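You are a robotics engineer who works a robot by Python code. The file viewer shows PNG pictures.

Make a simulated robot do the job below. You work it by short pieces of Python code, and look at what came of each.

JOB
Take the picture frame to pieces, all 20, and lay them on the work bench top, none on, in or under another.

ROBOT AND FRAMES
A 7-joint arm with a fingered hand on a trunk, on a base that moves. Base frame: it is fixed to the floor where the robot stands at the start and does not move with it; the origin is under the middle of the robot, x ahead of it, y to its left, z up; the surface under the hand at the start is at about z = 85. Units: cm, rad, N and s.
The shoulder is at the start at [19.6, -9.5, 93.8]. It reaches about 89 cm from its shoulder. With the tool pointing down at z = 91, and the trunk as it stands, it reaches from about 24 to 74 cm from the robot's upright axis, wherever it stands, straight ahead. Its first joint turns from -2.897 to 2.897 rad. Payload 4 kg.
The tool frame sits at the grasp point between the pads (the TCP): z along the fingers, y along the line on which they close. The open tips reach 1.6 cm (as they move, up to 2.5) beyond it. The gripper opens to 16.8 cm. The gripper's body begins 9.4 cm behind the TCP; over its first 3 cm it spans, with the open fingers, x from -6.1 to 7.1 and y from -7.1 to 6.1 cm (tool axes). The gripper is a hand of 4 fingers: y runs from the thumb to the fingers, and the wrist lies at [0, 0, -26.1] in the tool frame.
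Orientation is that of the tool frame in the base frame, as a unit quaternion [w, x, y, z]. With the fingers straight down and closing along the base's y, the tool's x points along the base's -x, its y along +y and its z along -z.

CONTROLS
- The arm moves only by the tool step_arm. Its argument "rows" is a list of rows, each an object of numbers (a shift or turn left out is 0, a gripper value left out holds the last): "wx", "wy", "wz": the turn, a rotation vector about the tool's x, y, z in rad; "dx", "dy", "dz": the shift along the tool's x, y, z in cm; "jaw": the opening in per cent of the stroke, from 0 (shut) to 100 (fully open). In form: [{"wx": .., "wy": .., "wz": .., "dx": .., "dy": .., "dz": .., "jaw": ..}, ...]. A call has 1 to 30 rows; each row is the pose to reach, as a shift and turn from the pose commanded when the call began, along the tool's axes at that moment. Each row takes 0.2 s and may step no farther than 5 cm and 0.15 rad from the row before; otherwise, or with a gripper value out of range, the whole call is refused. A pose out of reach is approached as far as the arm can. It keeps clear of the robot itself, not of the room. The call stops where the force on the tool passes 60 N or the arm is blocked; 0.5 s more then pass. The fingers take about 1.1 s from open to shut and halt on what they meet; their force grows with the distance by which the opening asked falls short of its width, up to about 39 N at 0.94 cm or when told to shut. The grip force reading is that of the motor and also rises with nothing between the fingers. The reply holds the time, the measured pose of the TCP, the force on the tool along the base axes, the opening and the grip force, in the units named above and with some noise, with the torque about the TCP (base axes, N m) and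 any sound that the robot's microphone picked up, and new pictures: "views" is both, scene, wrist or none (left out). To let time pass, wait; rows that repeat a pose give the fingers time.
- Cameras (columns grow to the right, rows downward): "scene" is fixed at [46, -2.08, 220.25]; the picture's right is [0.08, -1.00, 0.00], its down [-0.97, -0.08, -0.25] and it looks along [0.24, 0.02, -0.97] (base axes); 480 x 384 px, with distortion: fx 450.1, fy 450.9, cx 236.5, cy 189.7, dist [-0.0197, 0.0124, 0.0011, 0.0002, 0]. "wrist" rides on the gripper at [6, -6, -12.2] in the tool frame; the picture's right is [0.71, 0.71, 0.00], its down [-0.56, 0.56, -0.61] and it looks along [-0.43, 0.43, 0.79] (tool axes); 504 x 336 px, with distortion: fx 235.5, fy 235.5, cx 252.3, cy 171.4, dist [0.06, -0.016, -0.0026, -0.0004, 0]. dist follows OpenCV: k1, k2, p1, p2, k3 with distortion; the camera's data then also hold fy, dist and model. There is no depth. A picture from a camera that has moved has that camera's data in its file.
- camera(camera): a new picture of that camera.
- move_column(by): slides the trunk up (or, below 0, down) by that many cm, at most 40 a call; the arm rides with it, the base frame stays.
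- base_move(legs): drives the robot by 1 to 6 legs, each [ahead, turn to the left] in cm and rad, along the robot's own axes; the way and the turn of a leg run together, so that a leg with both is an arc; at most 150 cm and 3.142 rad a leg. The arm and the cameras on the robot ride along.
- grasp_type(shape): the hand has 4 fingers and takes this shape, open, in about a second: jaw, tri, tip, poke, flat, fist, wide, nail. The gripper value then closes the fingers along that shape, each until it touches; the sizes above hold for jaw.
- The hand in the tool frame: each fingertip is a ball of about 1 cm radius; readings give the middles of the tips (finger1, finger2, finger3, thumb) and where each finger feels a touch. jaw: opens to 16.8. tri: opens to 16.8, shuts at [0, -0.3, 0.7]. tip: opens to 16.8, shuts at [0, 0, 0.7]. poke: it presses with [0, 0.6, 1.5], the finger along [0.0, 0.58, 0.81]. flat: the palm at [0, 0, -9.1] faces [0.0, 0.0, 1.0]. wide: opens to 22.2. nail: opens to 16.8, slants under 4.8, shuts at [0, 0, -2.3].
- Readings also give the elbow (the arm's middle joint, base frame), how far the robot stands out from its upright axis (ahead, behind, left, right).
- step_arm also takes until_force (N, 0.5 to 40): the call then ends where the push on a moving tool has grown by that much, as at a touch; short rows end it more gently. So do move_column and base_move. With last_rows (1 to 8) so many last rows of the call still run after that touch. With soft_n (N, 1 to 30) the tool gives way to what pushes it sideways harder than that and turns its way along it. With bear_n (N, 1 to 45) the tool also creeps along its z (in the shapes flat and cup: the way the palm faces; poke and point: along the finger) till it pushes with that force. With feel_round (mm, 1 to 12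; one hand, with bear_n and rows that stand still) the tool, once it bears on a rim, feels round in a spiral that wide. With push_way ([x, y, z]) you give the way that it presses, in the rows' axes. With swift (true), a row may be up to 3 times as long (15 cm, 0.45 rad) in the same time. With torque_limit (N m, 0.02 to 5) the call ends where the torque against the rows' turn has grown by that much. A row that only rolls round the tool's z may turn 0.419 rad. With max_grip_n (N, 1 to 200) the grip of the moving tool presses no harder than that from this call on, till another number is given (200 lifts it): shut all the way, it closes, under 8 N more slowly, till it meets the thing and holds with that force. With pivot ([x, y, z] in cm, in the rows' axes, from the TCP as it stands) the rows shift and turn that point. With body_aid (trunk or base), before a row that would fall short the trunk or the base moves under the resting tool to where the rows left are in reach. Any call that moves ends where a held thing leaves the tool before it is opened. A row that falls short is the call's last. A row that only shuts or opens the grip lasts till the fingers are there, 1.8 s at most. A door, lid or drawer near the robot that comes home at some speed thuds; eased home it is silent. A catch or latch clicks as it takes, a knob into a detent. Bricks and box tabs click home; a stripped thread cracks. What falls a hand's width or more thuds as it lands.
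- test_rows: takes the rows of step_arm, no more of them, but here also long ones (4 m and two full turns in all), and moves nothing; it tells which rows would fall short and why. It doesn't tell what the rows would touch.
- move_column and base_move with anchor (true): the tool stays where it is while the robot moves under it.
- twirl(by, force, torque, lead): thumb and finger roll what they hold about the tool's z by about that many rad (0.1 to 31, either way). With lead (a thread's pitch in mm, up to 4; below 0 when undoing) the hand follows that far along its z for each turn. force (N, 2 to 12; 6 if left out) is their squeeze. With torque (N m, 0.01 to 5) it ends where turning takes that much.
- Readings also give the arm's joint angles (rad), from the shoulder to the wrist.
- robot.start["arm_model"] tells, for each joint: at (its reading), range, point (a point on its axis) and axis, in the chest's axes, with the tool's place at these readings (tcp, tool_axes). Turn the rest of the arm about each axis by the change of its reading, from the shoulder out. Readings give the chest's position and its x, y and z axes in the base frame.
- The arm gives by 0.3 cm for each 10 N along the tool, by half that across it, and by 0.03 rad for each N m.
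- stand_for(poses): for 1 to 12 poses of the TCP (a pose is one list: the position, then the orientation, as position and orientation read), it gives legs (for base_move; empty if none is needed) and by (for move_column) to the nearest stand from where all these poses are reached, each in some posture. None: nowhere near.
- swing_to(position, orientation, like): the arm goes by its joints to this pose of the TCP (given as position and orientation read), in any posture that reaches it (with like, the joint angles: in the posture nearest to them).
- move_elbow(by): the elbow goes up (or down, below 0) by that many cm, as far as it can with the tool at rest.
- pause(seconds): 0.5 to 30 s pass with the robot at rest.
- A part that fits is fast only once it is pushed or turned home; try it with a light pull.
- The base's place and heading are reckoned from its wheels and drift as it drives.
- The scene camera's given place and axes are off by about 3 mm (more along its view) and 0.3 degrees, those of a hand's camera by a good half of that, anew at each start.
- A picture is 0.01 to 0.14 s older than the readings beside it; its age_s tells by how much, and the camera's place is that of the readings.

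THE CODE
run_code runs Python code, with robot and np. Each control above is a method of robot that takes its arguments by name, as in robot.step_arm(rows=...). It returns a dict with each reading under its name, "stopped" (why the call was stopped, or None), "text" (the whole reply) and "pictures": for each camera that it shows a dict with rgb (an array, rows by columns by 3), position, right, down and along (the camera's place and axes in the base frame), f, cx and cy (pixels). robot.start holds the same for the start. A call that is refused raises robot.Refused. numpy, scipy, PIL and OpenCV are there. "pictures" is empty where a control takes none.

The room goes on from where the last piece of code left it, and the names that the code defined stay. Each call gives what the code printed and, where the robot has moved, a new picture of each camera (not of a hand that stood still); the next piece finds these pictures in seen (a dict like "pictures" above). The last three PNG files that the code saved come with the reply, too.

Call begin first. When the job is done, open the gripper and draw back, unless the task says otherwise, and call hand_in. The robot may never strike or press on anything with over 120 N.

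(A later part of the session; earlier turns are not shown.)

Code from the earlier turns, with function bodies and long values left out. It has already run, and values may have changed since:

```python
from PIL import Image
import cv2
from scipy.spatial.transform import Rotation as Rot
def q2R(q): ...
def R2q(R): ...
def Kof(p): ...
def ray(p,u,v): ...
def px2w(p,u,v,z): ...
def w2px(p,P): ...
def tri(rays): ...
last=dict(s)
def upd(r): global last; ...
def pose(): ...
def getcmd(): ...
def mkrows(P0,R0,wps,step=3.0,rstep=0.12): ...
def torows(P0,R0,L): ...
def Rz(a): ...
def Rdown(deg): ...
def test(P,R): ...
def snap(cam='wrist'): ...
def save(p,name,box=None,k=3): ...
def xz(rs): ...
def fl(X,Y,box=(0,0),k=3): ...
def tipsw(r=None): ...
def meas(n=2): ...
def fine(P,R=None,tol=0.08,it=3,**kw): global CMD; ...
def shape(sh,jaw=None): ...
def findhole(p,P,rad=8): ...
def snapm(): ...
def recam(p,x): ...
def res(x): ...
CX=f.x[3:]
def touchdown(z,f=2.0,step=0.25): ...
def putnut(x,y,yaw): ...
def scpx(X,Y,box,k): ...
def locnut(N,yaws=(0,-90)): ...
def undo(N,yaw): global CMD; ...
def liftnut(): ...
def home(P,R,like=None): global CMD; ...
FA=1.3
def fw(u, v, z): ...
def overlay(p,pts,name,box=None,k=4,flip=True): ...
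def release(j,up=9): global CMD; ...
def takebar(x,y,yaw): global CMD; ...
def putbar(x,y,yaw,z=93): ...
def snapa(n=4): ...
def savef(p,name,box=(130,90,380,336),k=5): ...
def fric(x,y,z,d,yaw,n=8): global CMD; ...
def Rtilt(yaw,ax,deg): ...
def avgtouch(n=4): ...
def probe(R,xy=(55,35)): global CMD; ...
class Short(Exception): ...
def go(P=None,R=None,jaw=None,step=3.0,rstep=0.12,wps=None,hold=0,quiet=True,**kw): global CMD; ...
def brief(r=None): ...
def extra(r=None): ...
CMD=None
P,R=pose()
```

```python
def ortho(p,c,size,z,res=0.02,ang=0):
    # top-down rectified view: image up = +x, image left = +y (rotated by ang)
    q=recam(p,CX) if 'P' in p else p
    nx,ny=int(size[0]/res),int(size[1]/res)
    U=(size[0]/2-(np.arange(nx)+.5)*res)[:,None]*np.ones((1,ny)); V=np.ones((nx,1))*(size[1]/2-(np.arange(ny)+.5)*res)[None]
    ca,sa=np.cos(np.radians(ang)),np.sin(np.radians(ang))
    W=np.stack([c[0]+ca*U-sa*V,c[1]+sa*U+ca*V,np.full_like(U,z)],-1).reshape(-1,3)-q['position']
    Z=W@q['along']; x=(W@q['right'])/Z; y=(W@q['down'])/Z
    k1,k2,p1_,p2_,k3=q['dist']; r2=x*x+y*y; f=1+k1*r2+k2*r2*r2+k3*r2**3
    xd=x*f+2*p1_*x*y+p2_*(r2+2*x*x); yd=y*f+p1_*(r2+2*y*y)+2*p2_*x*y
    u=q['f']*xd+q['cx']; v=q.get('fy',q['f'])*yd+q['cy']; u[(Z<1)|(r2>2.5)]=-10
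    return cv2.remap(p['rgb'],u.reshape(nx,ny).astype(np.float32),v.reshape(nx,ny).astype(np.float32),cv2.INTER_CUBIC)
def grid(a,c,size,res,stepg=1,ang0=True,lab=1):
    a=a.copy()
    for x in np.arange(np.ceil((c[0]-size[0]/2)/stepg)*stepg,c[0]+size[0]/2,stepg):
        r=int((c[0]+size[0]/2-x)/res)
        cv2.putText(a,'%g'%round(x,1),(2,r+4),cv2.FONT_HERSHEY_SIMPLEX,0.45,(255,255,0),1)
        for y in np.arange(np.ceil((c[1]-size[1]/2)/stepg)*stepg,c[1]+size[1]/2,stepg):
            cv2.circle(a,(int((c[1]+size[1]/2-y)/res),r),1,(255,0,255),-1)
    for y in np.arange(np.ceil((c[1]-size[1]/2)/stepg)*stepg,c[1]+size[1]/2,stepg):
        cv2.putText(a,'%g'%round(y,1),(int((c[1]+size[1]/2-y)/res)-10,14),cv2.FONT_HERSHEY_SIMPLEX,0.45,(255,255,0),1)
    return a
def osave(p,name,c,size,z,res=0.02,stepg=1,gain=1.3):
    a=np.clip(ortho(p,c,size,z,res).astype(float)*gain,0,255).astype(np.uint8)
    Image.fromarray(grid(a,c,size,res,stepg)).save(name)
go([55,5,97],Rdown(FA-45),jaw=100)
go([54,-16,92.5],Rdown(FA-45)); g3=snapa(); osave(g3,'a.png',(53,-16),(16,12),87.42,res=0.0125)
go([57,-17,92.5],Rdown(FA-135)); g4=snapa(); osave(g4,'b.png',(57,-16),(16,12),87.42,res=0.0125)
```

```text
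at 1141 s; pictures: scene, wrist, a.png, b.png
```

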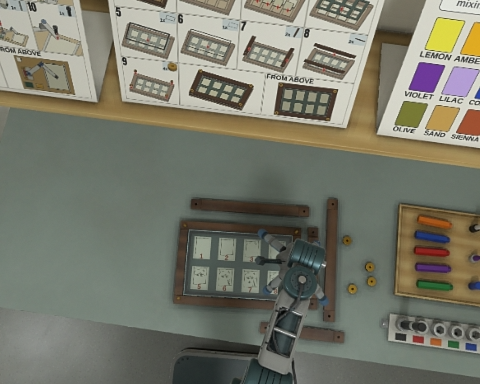

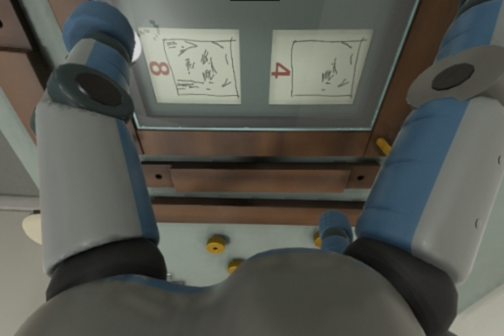

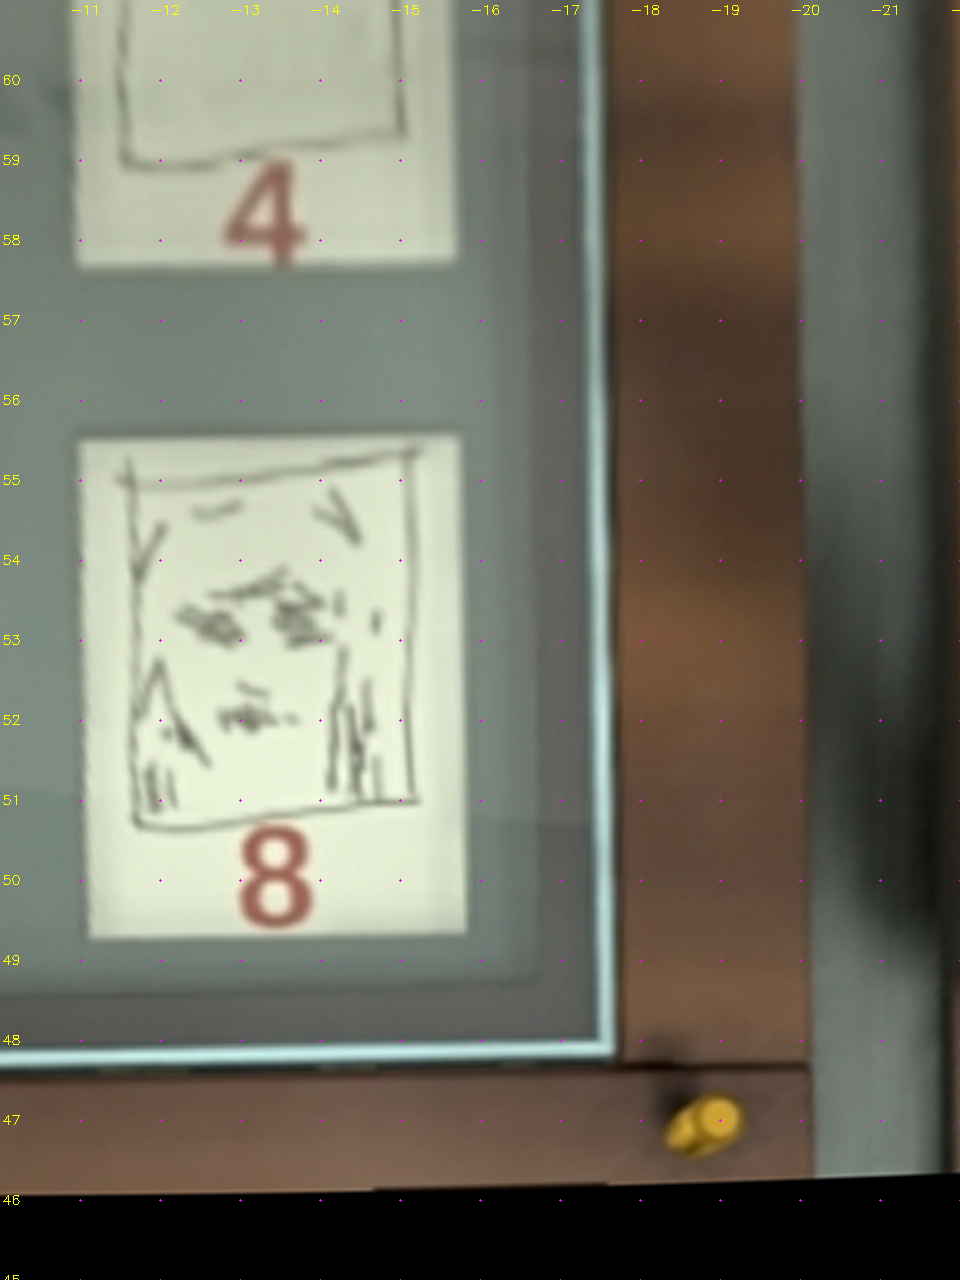

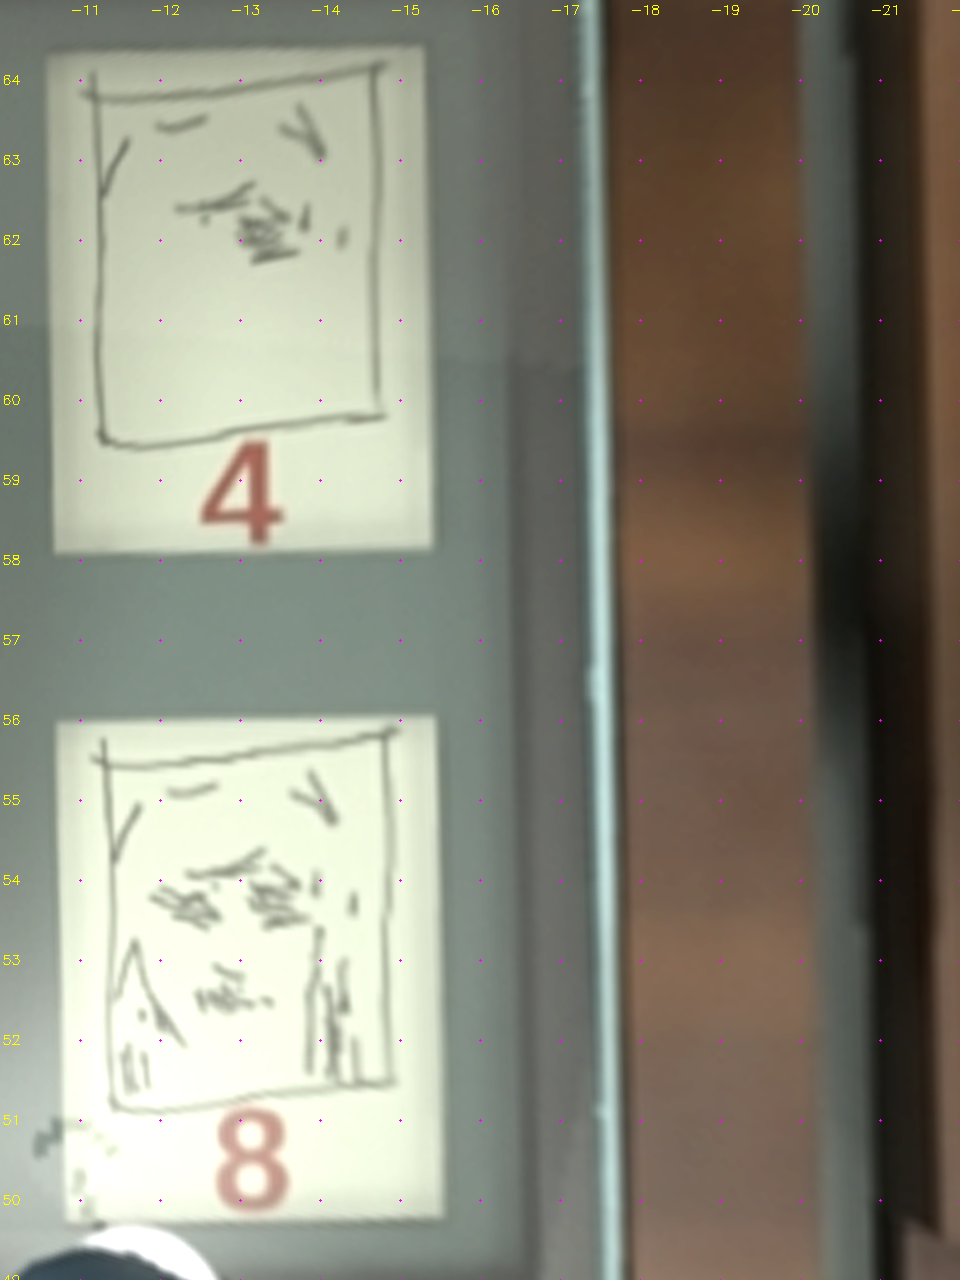

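```python
go([57,-14,95],Rdown(FA-180),jaw=30,hold=1)
Rp=Rtilt(FA-180,[1,0,0],8)
NAIL=np.array([0,3.62,1.75])
print((Rp@np.array([[0,3.45,0.68],[0,-3.45,0.68]]).T).T)
def tcpfor(W,R,pt): return np.array(W,float)-R@pt
def nailw(r=None):
    r=r or last
    return np.array(r['position'])+q2R(r['orientation'])@NAIL
def downway(R): return [float(x) for x in R.T@np.array([0,0,-1.])]
fine(tcpfor([57,-18.3,88.3],Rp,NAIL),Rp,it=2)
r=go(tcpfor([57,-18.3,87.0],Rp,NAIL),Rp,step=0.15,until_force=1.5); print(nailw(),extra())
r=go(hold=4,bear_n=2.5,push_way=downway(Rp)); print(nailw(),extra())
for i in range(7):
    P,R=pose(); CMD=(P,R)
    r=go(P+[0,0.2,0],R,step=0.05,hold=2,bear_n=2.5,push_way=downway(Rp)); print(nailw(),extra())
    if r['mean force'][1]<-4: break
save(snap(),'a.png',box=(150,80,400,270),k=5)
```

```text
[[ 0.08 -3.32 -1.15]
 [-0.08  3.51 -0.19]]
[ 56.96 -18.31  87.6 ] {'touch': [None, [-0.04, 3.59, 1.71], None, None]}
[ 56.97 -18.36  87.62] {'mean force': [-0.26, -0.08, 2.22], 'touch': [None, [-0.05, 3.56, 1.8], None, None]}
[ 56.94 -18.23  87.37] {'mean force': [-0.15, 0.17, 1.95], 'touch': [None, [-0.08, 3.69, 1.75], None, None]}
[ 56.92 -17.96  87.44] {'mean force': [0.18, -1.1, 2.24], 'touch': [None, [-0.03, 3.48, 1.65], None, None]}
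[ 57.04 -17.91  87.46] {'mean force': [0.06, -1.01, 3.65], 'touch': [None, [-0.07, 3.73, 1.77], None, None]}
[ 56.95 -17.55  87.48] {'mean force': [-0.01, -0.12, 0.18]}
[ 56.87 -17.22  87.33] {'mean force': [0.23, 0.0, 1.89], 'touch': [None, [-0.27, 3.71, 1.63], None, None]}
[ 56.88 -17.24  87.39] {'mean force': [0.28, -1.06, 2.85], 'touch': [None, [-0.25, 3.96, 1.71], None, None]}
[ 56.87 -17.07  87.38] {'mean force': [0.45, -3.16, 2.49], 'touch': [None, [-0.08, 3.88, 1.74], None, None]}
at 1160 s; pictures: scene, wrist, a.png
```

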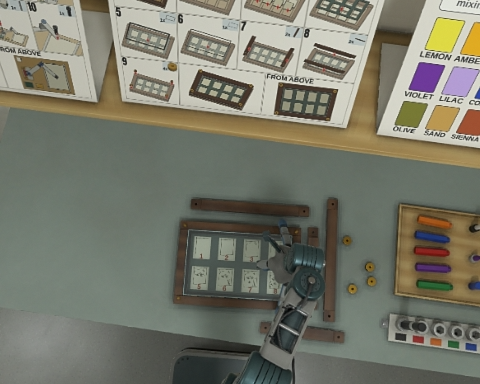

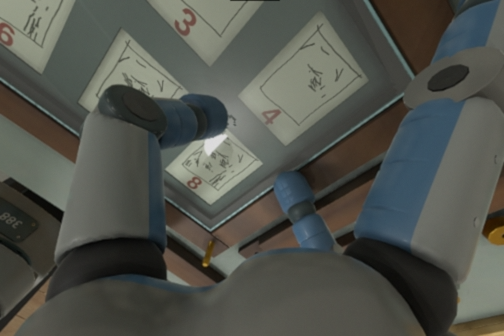

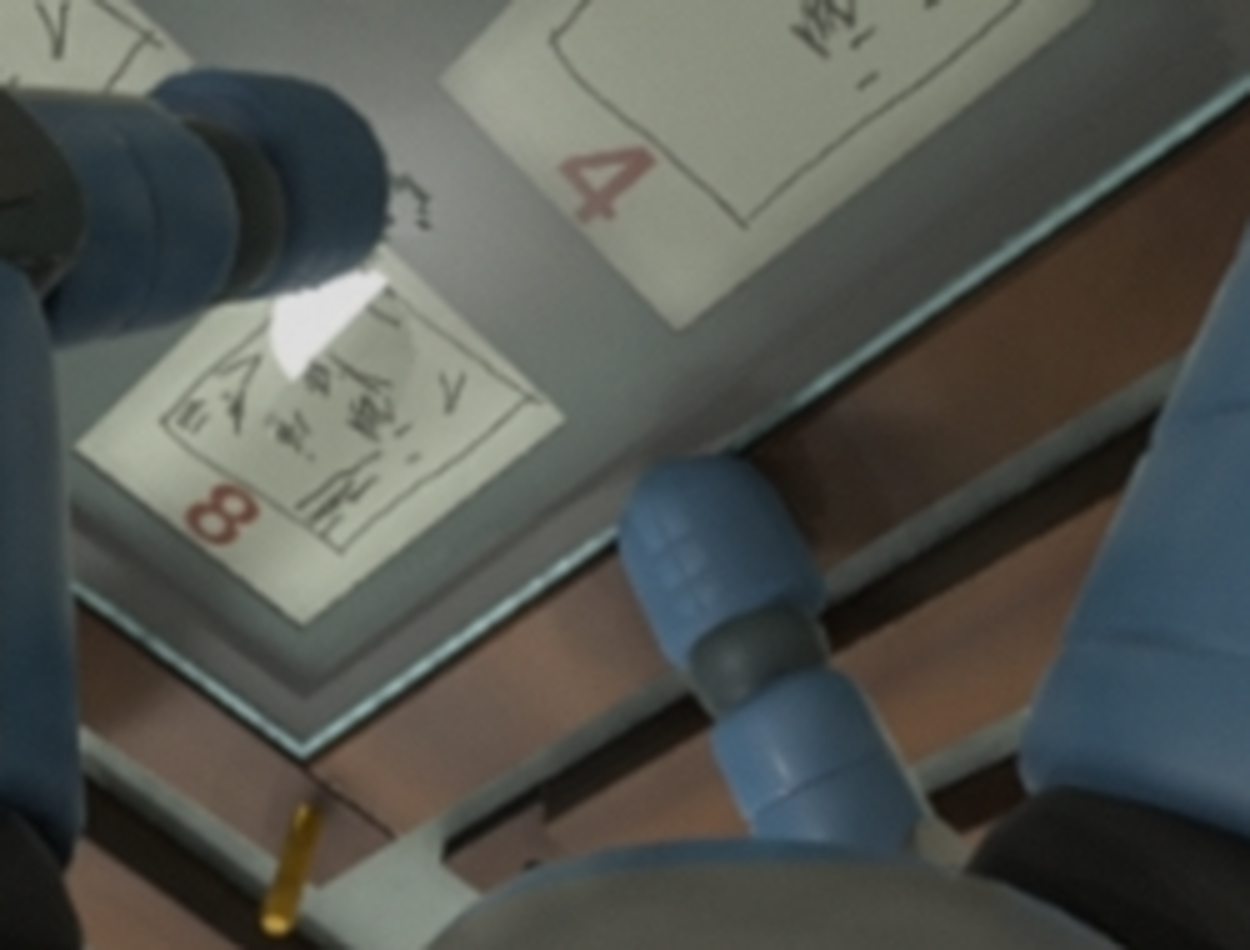

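```python
for i in range(5):
    P,R=pose(); CMD=(P,R)
    r=go(P+[0,0.15,0],R,step=0.05,hold=2,bear_n=2.5,push_way=downway(Rp)); print(nailw(),extra(),r['fingertips'][1])
    if r['mean force'][1]<-6: break
P,R=pose(); CMD=(P,R)
ims=[]
for k in range(1,5):
    r=go(P+[0,0.05*k,0.2*k],R,step=0.05,hold=3); print(nailw(),extra(),r['fingertips'][1])
    ims.append(snap()['rgb'][130:260,180:350])
save(np.vstack([np.hstack(ims[:2]),np.hstack(ims[2:])]),'a.png',k=4)
```

```text
[ 56.86 -17.06  87.38] {'mean force': [0.78, -5.68, 2.36], 'touch': [None, [-0.06, 3.88, 1.64], None, None]} [0.08, 3.72, 0.62]
[ 56.86 -17.03  87.39] {'mean force': [1.22, -8.65, 2.05], 'touch': [None, [0.0, 3.95, 1.82], None, None]} [0.08, 3.72, 0.62]
[ 56.91 -16.76  87.3 ] {'mean force': [0.32, -4.63, -0.64], 'touch': [None, [0.24, 3.37, 1.67], None, None]} [-0.06, 3.32, 0.6]
[ 56.94 -16.58  87.65] {'mean force': [0.37, -0.17, -0.21]} [-0.01, 3.34, 0.73]
[ 56.88 -16.49  87.8 ] {'mean force': [0.08, 0.3, 0.09]} [-0.01, 3.34, 0.73]
[ 56.86 -16.39  88.01] {'mean force': [-0.13, 0.23, 0.06]} [-0.01, 3.34, 0.73]
at 1170 s; pictures: scene, wrist, a.png
```

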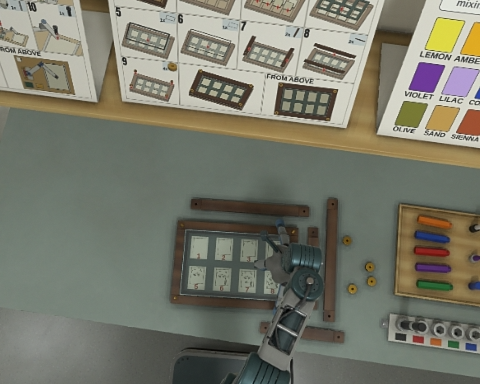

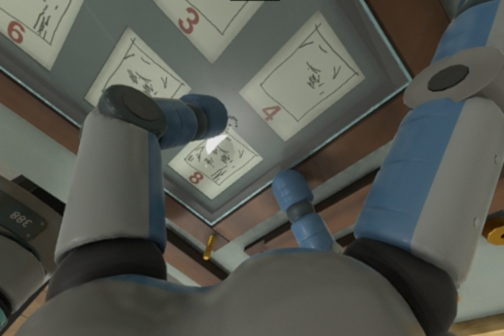

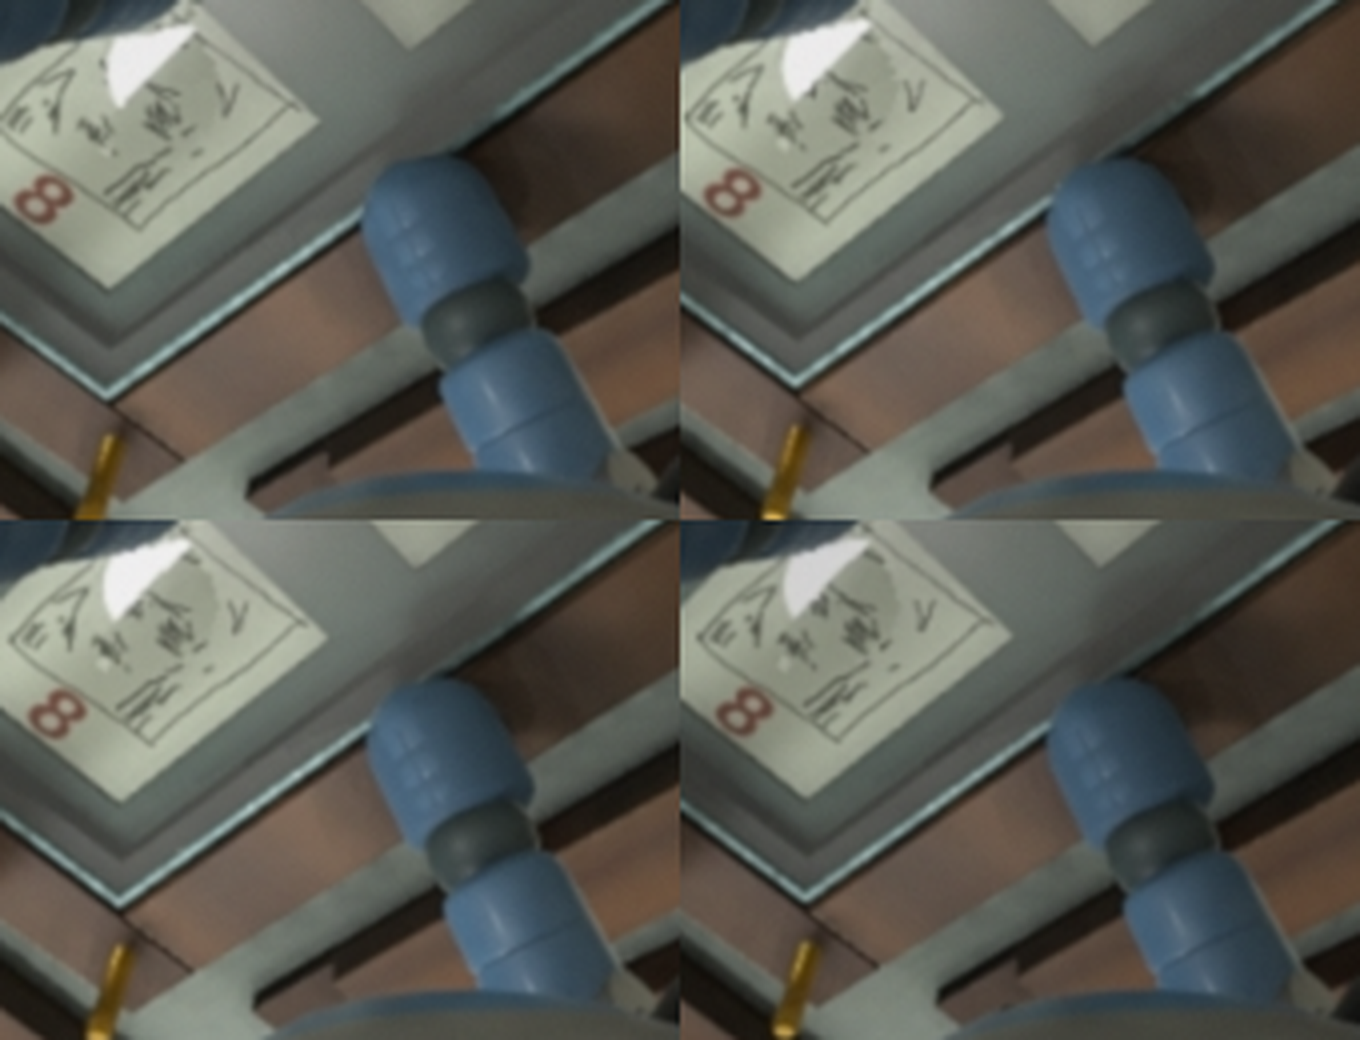

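```python
go(tcpfor([57,-17.7,88.3],Rp,NAIL),Rp); fine(tcpfor([57,-17.7,88.0],Rp,NAIL),Rp,it=1)
r=go(tcpfor([57,-17.7,87.0],Rp,NAIL),Rp,step=0.15,until_force=1.5); print(nailw(),extra())
r=go(hold=4,bear_n=2.5,push_way=downway(Rp)); print(nailw(),extra())
for i in range(12):
    P,R=pose(); CMD=(P,R)
    r=go(P+[0,0.2,0],Rp,step=0.05,hold=2,bear_n=2.5,push_way=downway(Rp)); print(nailw(),extra(),r['fingertips'][1])
    if r['mean force'][1]<-5: break
P,R=pose(); CMD=(P,R)
ims=[snap()['rgb'][130:260,180:350]]
for k in range(1,4):
    r=go(P+[0,0.8*k,0.25*k],R,step=0.08,hold=3); print(nailw(),extra(),r['fingertips'][1])
    ims.append(snap()['rgb'][130:260,180:350])
save(np.vstack([np.hstack(ims[:2]),np.hstack(ims[2:])]),'a.png',k=4)
```

```text
[ 57.03 -17.64  87.5 ] {'touch': [None, [-0.12, 3.53, 1.8], None, None]}
[ 56.98 -17.66  87.48] {'mean force': [0.4, 0.18, 1.83], 'touch': [None, [-0.09, 3.58, 1.71], None, None]}
[ 57.12 -17.54  87.59] {'mean force': [0.15, -0.59, 4.06], 'touch': [None, [-0.04, 3.72, 1.73], None, None]} [0.03, 3.64, 0.76]
[ 57.02 -17.27  87.45] {'mean force': [-0.4, -0.18, 0.57], 'touch': [None, [-0.14, 3.57, 1.7], None, None]} [0.0, 3.47, 0.58]
[ 56.98 -17.2   87.53] {'mean force': [0.01, -1.32, 3.55], 'touch': [None, [-0.06, 3.69, 1.78], None, None]} [0.0, 3.54, 0.68]
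[ 57.07 -16.95  87.57] {'mean force': [0.02, -0.53, 2.35], 'touch': [None, [0.5, 3.56, 1.67], None, None]} [0.0, 3.48, 0.62]
[ 57.12 -16.6   87.35] {'mean force': [0.14, 0.22, 0.8], 'touch': [None, [-0.59, 3.71, 1.6], None, None]} [-0.06, 3.41, 0.69]
[ 57.09 -16.43  87.29] {'mean force': [0.53, -0.11, 2.62], 'touch': [None, [-0.28, 3.79, 1.53], None, None]} [-0.05, 3.55, 0.75]
[ 56.93 -16.3   87.37] {'mean force': [0.74, -0.73, 3.16], 'touch': [None, [-0.22, 3.87, 1.81], None, None]} [0.01, 3.61, 0.65]
[ 57.06 -16.25  87.3 ] {'mean force': [0.55, -3.96, 3.06], 'touch': [None, [0.02, 3.9, 1.75], None, None]} [-0.03, 3.69, 0.69]
[ 57.07 -16.24  87.28] {'mean force': [0.25, -7.5, 2.06], 'touch': [None, [0.13, 3.92, 1.8], None, None]} [-0.03, 3.69, 0.69]
[ 57.   -15.39  87.59] {'mean force': [0.75, -6.74, -0.65], 'touch': [None, [0.18, 3.69, 1.84], None, None]} [-0.03, 3.62, 0.7]
[ 57.03 -14.41  87.8 ] {'mean force': [0.05, -6.63, -0.6], 'touch': [None, [0.24, 3.52, 1.63], None, None]} [-0.02, 3.42, 0.7]
[ 56.9  -13.85  88.05] {'mean force': [-0.78, -7.3, -0.76], 'touch': [None, [0.09, 3.64, 1.72], None, None]} [-0.02, 3.42, 0.7]
at 1198 s; pictures: scene, wrist, a.png
```

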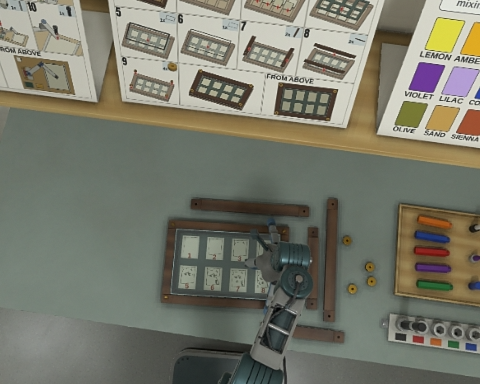

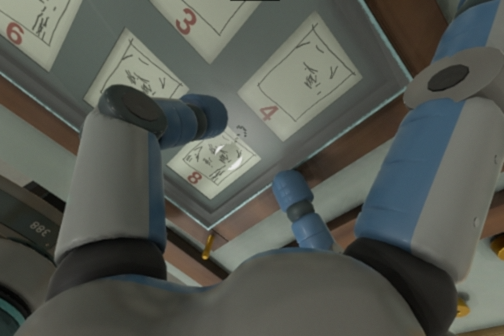

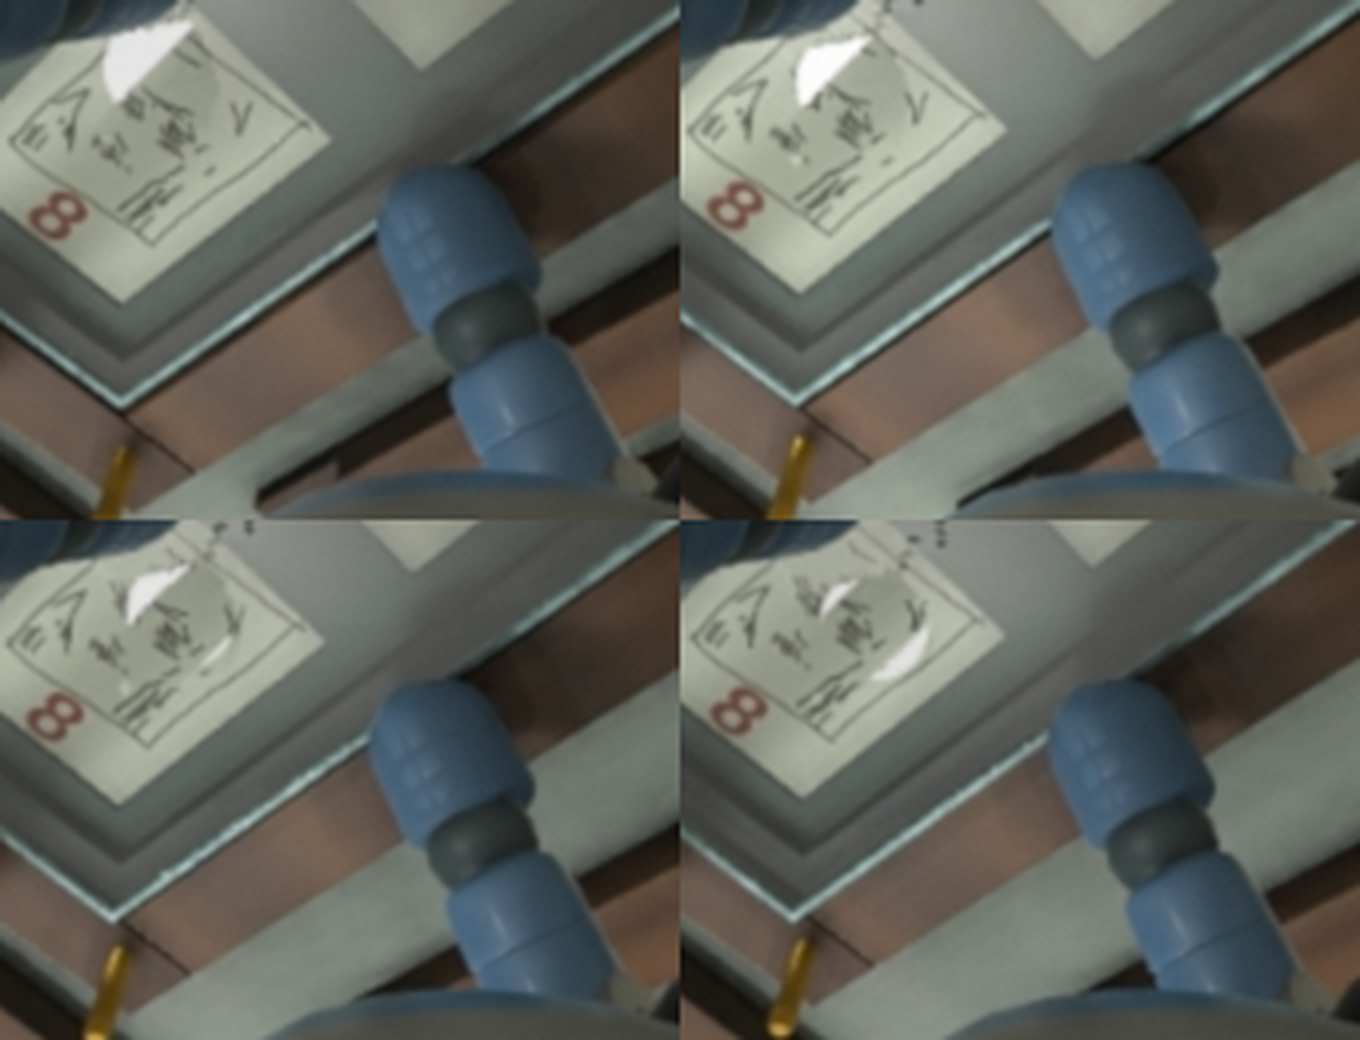

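```python
P,R=getcmd()
r=go(P+[0,0.3,-0.6],R,step=0.08,hold=1); print(nailw(),extra())
P,R=getcmd()
r=go(P+[0,-0.7,0],R,step=0.1,hold=1); print(nailw(),extra())
go(P+[0,-1,5],R)
go([55,5,96],Rdown(FA-45),jaw=100,rstep=0.14)
go([53,16,93],Rdown(FA-45)); g5=snapa(); osave(g5,'a.png',(55,15),(24,14),87.42,res=0.02)
go([65,16,93],Rdown(FA-45)); g6=snapa(); osave(g6,'b.png',(64,15),(14,14),87.42,res=0.02)
```

```text
[ 56.91 -13.55  87.39] {'touch': [None, [0.25, 3.63, 1.72], None, None]}
[ 57.03 -13.82  87.41] {}
at 1212 s; pictures: scene, wrist, a.png, b.png
```

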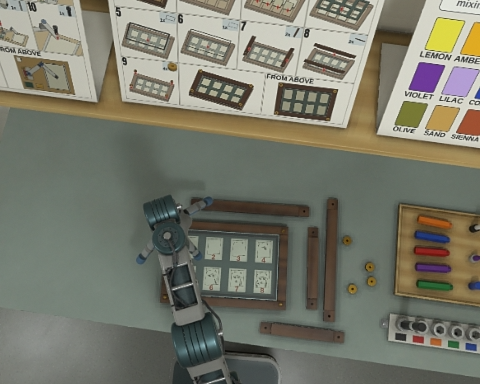

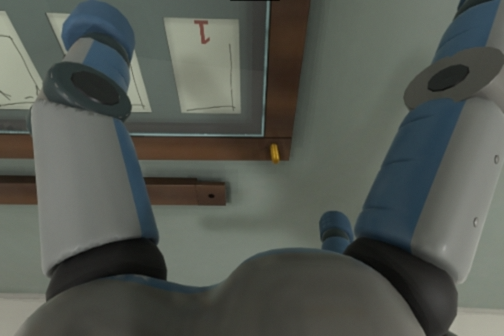

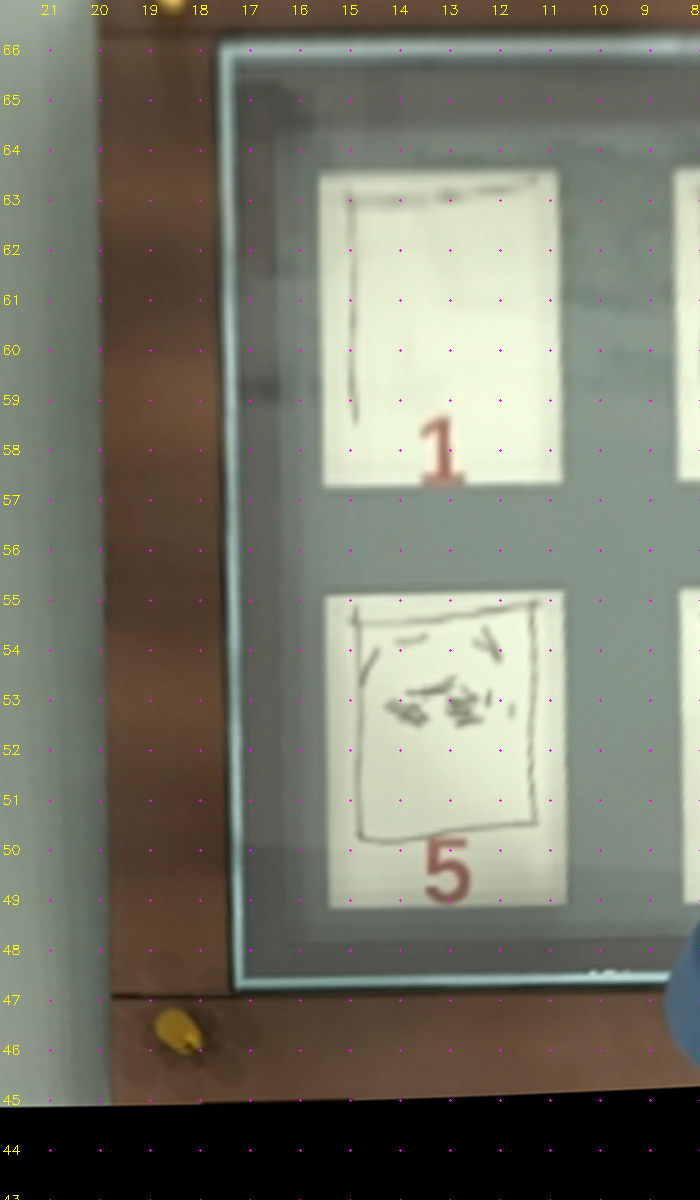

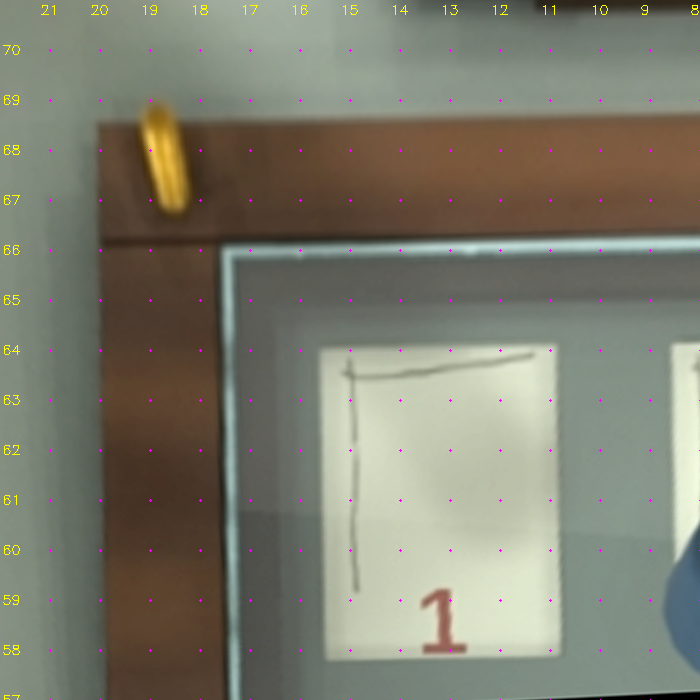

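```python
FA=0.9
def catch(W,yaw,dirv,n=12,fmin=4.5,tilt=8,z=87.42):
    global CMD,Rp
    Rp=Rtilt(yaw,[1,0,0],tilt); dirv=np.array(dirv,float)
    go(tcpfor([W[0],W[1],z+4],Rp,NAIL),Rp,jaw=30,hold=1)
    fine(tcpfor([W[0],W[1],z+0.7],Rp,NAIL),Rp,it=2,step=1)
    r=go(tcpfor([W[0],W[1],z-0.45],Rp,NAIL),Rp,step=0.15,until_force=1.5); print(nailw(),extra())
    r=go(hold=4,bear_n=2.5,push_way=downway(Rp)); print(nailw(),extra())
    for i in range(n):
        P,R=pose(); CMD=(P,R)
        r=go(P+0.2*dirv,Rp,step=0.05,hold=2,bear_n=2.5,push_way=downway(Rp)); print(nailw(),extra(),r['fingertips'][1])
        if np.array(r['mean force'])@dirv<-fmin: return True
    return False
go([55,14,96],Rdown(FA))
ok=catch([50.3,18.1],FA,[0,-1,0],n=9,fmin=4); print(ok)
```

```text
[50.27 18.16 87.53] {'touch': [None, [-0.08, 3.46, 1.74], None, None]}
[50.36 18.06 87.45] {'mean force': [0.02, 0.22, 2.16], 'touch': [None, [-0.13, 3.55, 1.68], None, None]}
[50.36 18.03 87.55] {'mean force': [0.08, 0.87, 3.12], 'touch': [None, [0.0, 3.72, 1.69], None, None]} [0.04, 3.51, 0.7]
[50.45 17.64 87.59] {'mean force': [0.33, 1.46, 2.47], 'touch': [None, [0.03, 3.54, 1.74], None, None]} [0.04, 3.51, 0.7]
[50.41 17.46 87.57] {'mean force': [-0.16, 0.55, 1.8], 'touch': [None, [-0.03, 3.55, 1.73], None, None]} [0.01, 3.44, 0.51]
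[50.42 17.45 87.5 ] {'mean force': [-0.16, 0.95, 3.42], 'touch': [None, [-0.01, 3.79, 1.89], None, None]} [-0.01, 3.46, 0.62]
[50.5  17.08 87.31] {'mean force': [0.02, 0.81, 1.44], 'touch': [None, [-0.04, 3.69, 1.71], None, None]} [-0.01, 3.52, 0.66]
[50.27 17.05 87.4 ] {'mean force': [0.59, 2.22, 3.11], 'touch': [None, [-0.23, 3.87, 1.77], None, None]} [0.0, 3.53, 0.74]
[50.46 16.93 87.46] {'mean force': [-0.1, 4.98, 2.55], 'touch': [None, [-0.14, 3.8, 1.73], None, None]} [-0.01, 3.71, 0.71]
True
at 1234 s; pictures: scene, wrist
```

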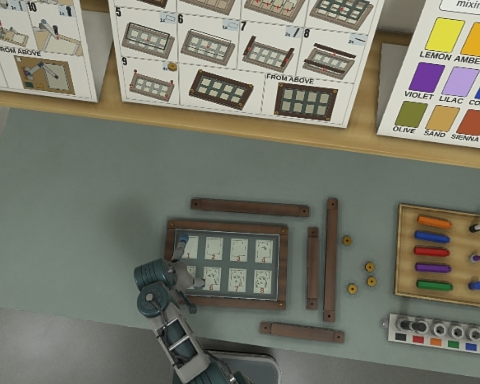

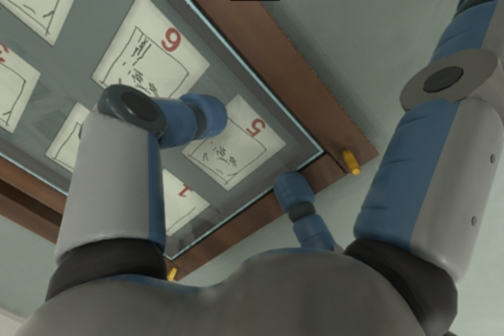

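```python
P,R=pose(); CMD=(P,R); P0=P.copy()
ims=[]
for d in ([0,-0.6,0.2],[-0.1,-1.1,0.7],[-0.2,-1.5,1.35]):
    r=go(P0+d,R,step=0.08,hold=3); print(nailw(),extra(),r['fingertips'][1])
    ims.append(snap()['rgb'][100:290,150:400])
    if r['mean force'][1]<2: break
save(np.hstack(ims),'a.png',k=2.5)
```

```text
[50.33 16.4  87.48] {'mean force': [-1.42, 6.58, -0.67], 'touch': [None, [-0.45, 3.7, 1.66], None, None]} [0.05, 3.51, 0.66]
[50.21 15.9  87.95] {'mean force': [-0.05, 6.19, -0.91], 'touch': [None, [-0.56, 3.52, 1.66], None, None]} [-0.04, 3.43, 0.71]
[50.09 15.46 88.47] {'mean force': [-0.94, 5.67, -0.56], 'touch': [None, [-0.64, 3.58, 1.72], None, None]} [-0.04, 3.43, 0.71]
at 1245 s; pictures: scene, wrist, a.png
```

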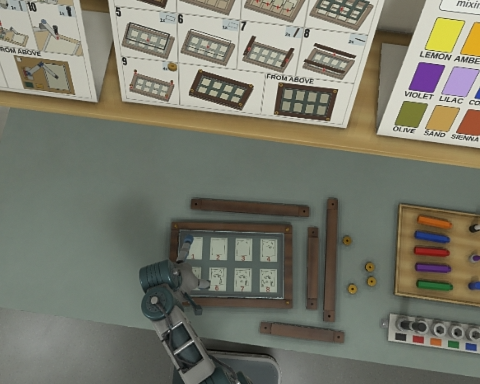

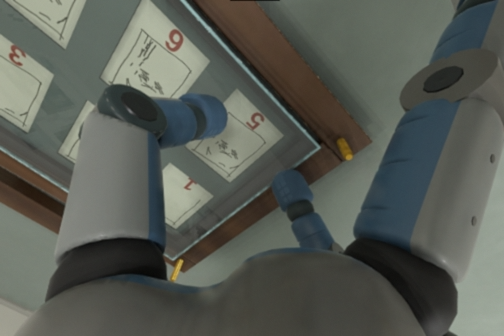

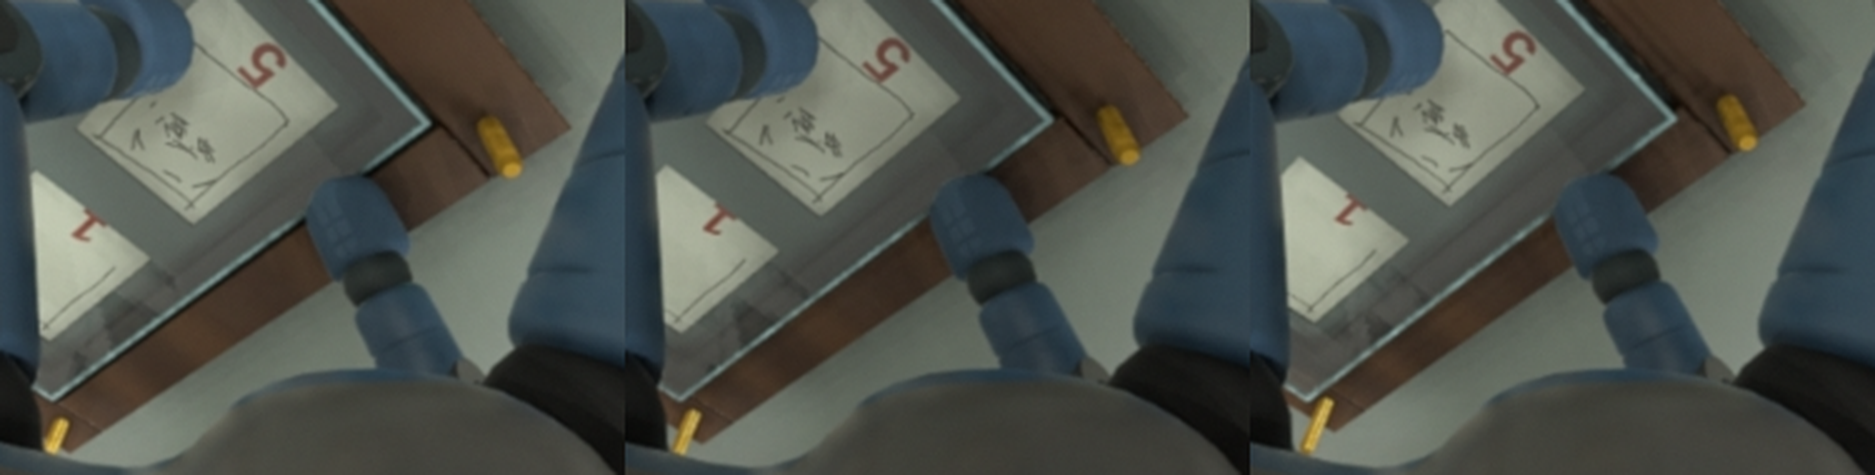

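```python
ims=[]
for d in ([-0.6,-1.8,1.9],[-1.3,-2.0,2.0],[-2.0,-2.2,2.0]):
    r=go(P0+d,R,step=0.08,hold=3); print(nailw(),extra(),r['fingertips'][1])
    ims.append(snap()['rgb'][100:290,150:400])
    if r['mean force'][1]<2: break
save(np.hstack(ims),'a.png',k=2.5)
save(snap('scene'),'b.png',box=(150,200,330,320),k=7)
```

```text
[49.78 15.21 89.21] {'mean force': [0.56, 6.74, -0.52], 'touch': [None, [-0.61, 3.72, 1.74], None, None]} [0.0, 3.53, 0.69]
[48.93 14.97 89.28] {'mean force': [0.41, 5.85, 0.08], 'touch': [None, [-0.58, 3.62, 1.66], None, None]} [0.0, 3.53, 0.69]
[48.47 14.49 89.28] {'mean force': [-0.1, -0.04, -0.48]} [-0.03, 3.51, 0.65]
at 1255 s; pictures: scene, wrist, a.png, b.png
```

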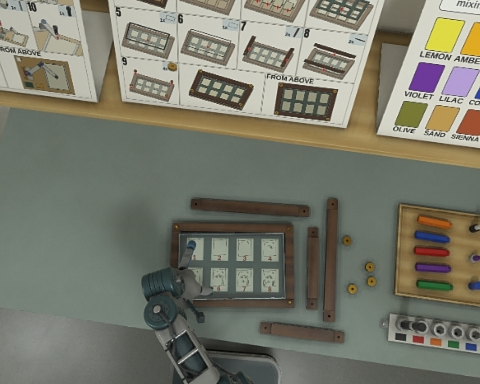

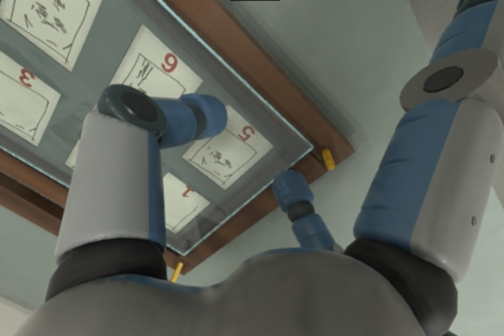

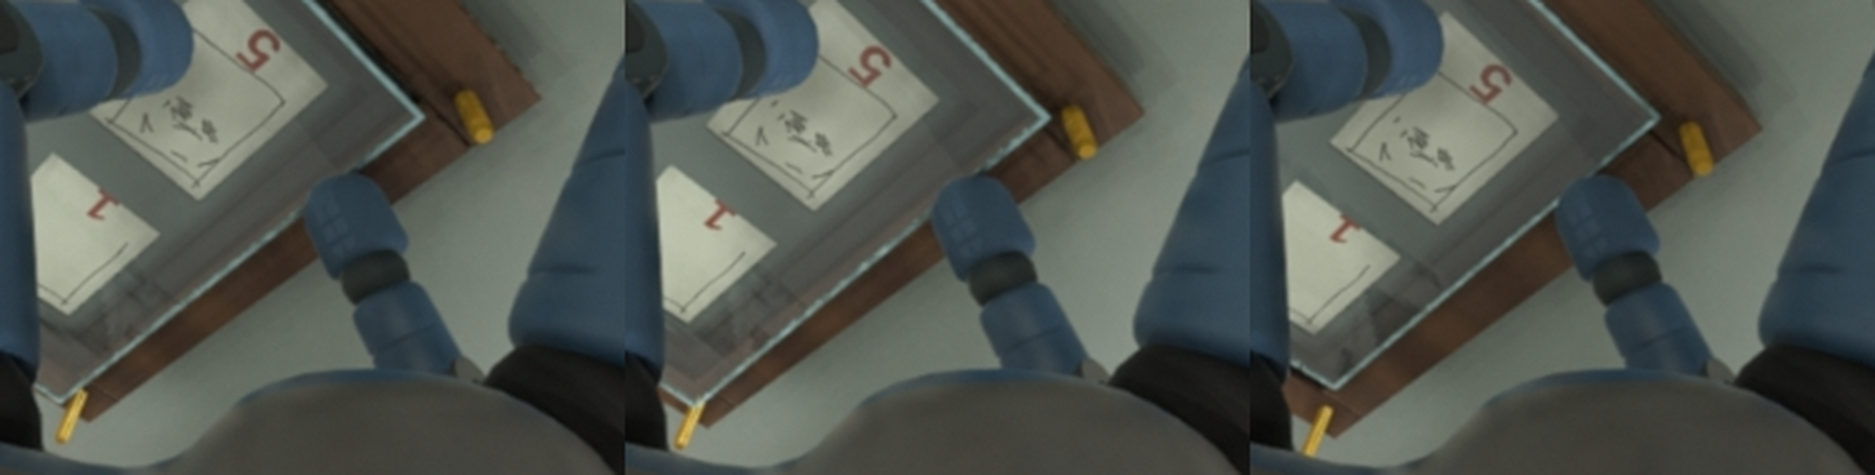

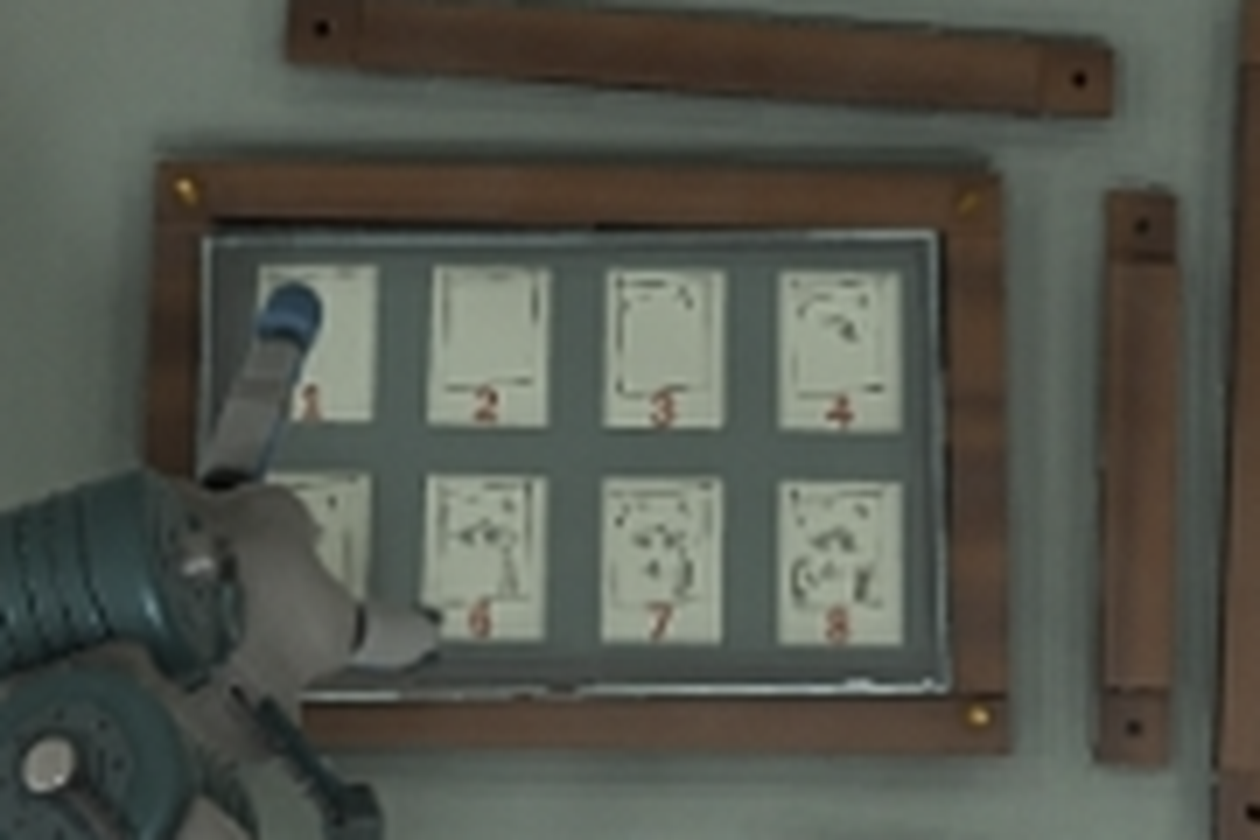

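```python
P,R=getcmd(); go(P+[0,0,4],R)
def mosaic(ps,name,c,size,z,res=0.025,stepg=2,gain=1.3):
    acc=None
    for p,m in ps:
        a=ortho(p,c,size,z,res).astype(float)
        q=recam(p,CX)
        mk=dict(p); mk['rgb']=np.dstack([m]*3); w=ortho(mk,c,size,z,res)[...,0].astype(float)/255
        nx,ny=w.shape
        X=c[0]+size[0]/2-(np.arange(nx)+.5)*res; Y=c[1]+size[1]/2-(np.arange(ny)+.5)*res
        d2=(X[:,None]-q['position'][0])**2+(Y[None]-q['position'][1])**2+(q['position'][2]-z)**2
        w=(w>0.9)/d2
        if acc is None: acc=a*(w>0)[...,None];best=w
        else:
            u=w>best; acc[u]=a[u]; best=np.maximum(best,w)
    Image.fromarray(grid(np.clip(acc*gain,0,255).astype(np.uint8),c,size,res,stepg)).save(name)
MOPEN=np.zeros((336,504),np.uint8); cv2.fillPoly(MOPEN,[np.array([[140,4],[365,4],[365,110],[350,205],[160,205],[140,110]])],255)
FA=3.0
go([52,14,94],Rdown(FA-45),jaw=100)
ps=[]
for x,y in [(51,13),(64,13),(64,-11),(51,-11)]:
    go([x,y,93],Rdown(FA-45)); ps.append((snapa(3),MOPEN))
osave(ps[0][0],'a.png',(49,14),(10,10),87.42,res=0.0125)
osave(ps[1][0],'b.png',(64,14),(10,10),87.42,res=0.0125)
mosaic(ps,'c.png',(57,0),(28,40),87.42,res=0.025)
```

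```text
at 1267 s; pictures: scene, wrist, a.png, b.png, c.png
```

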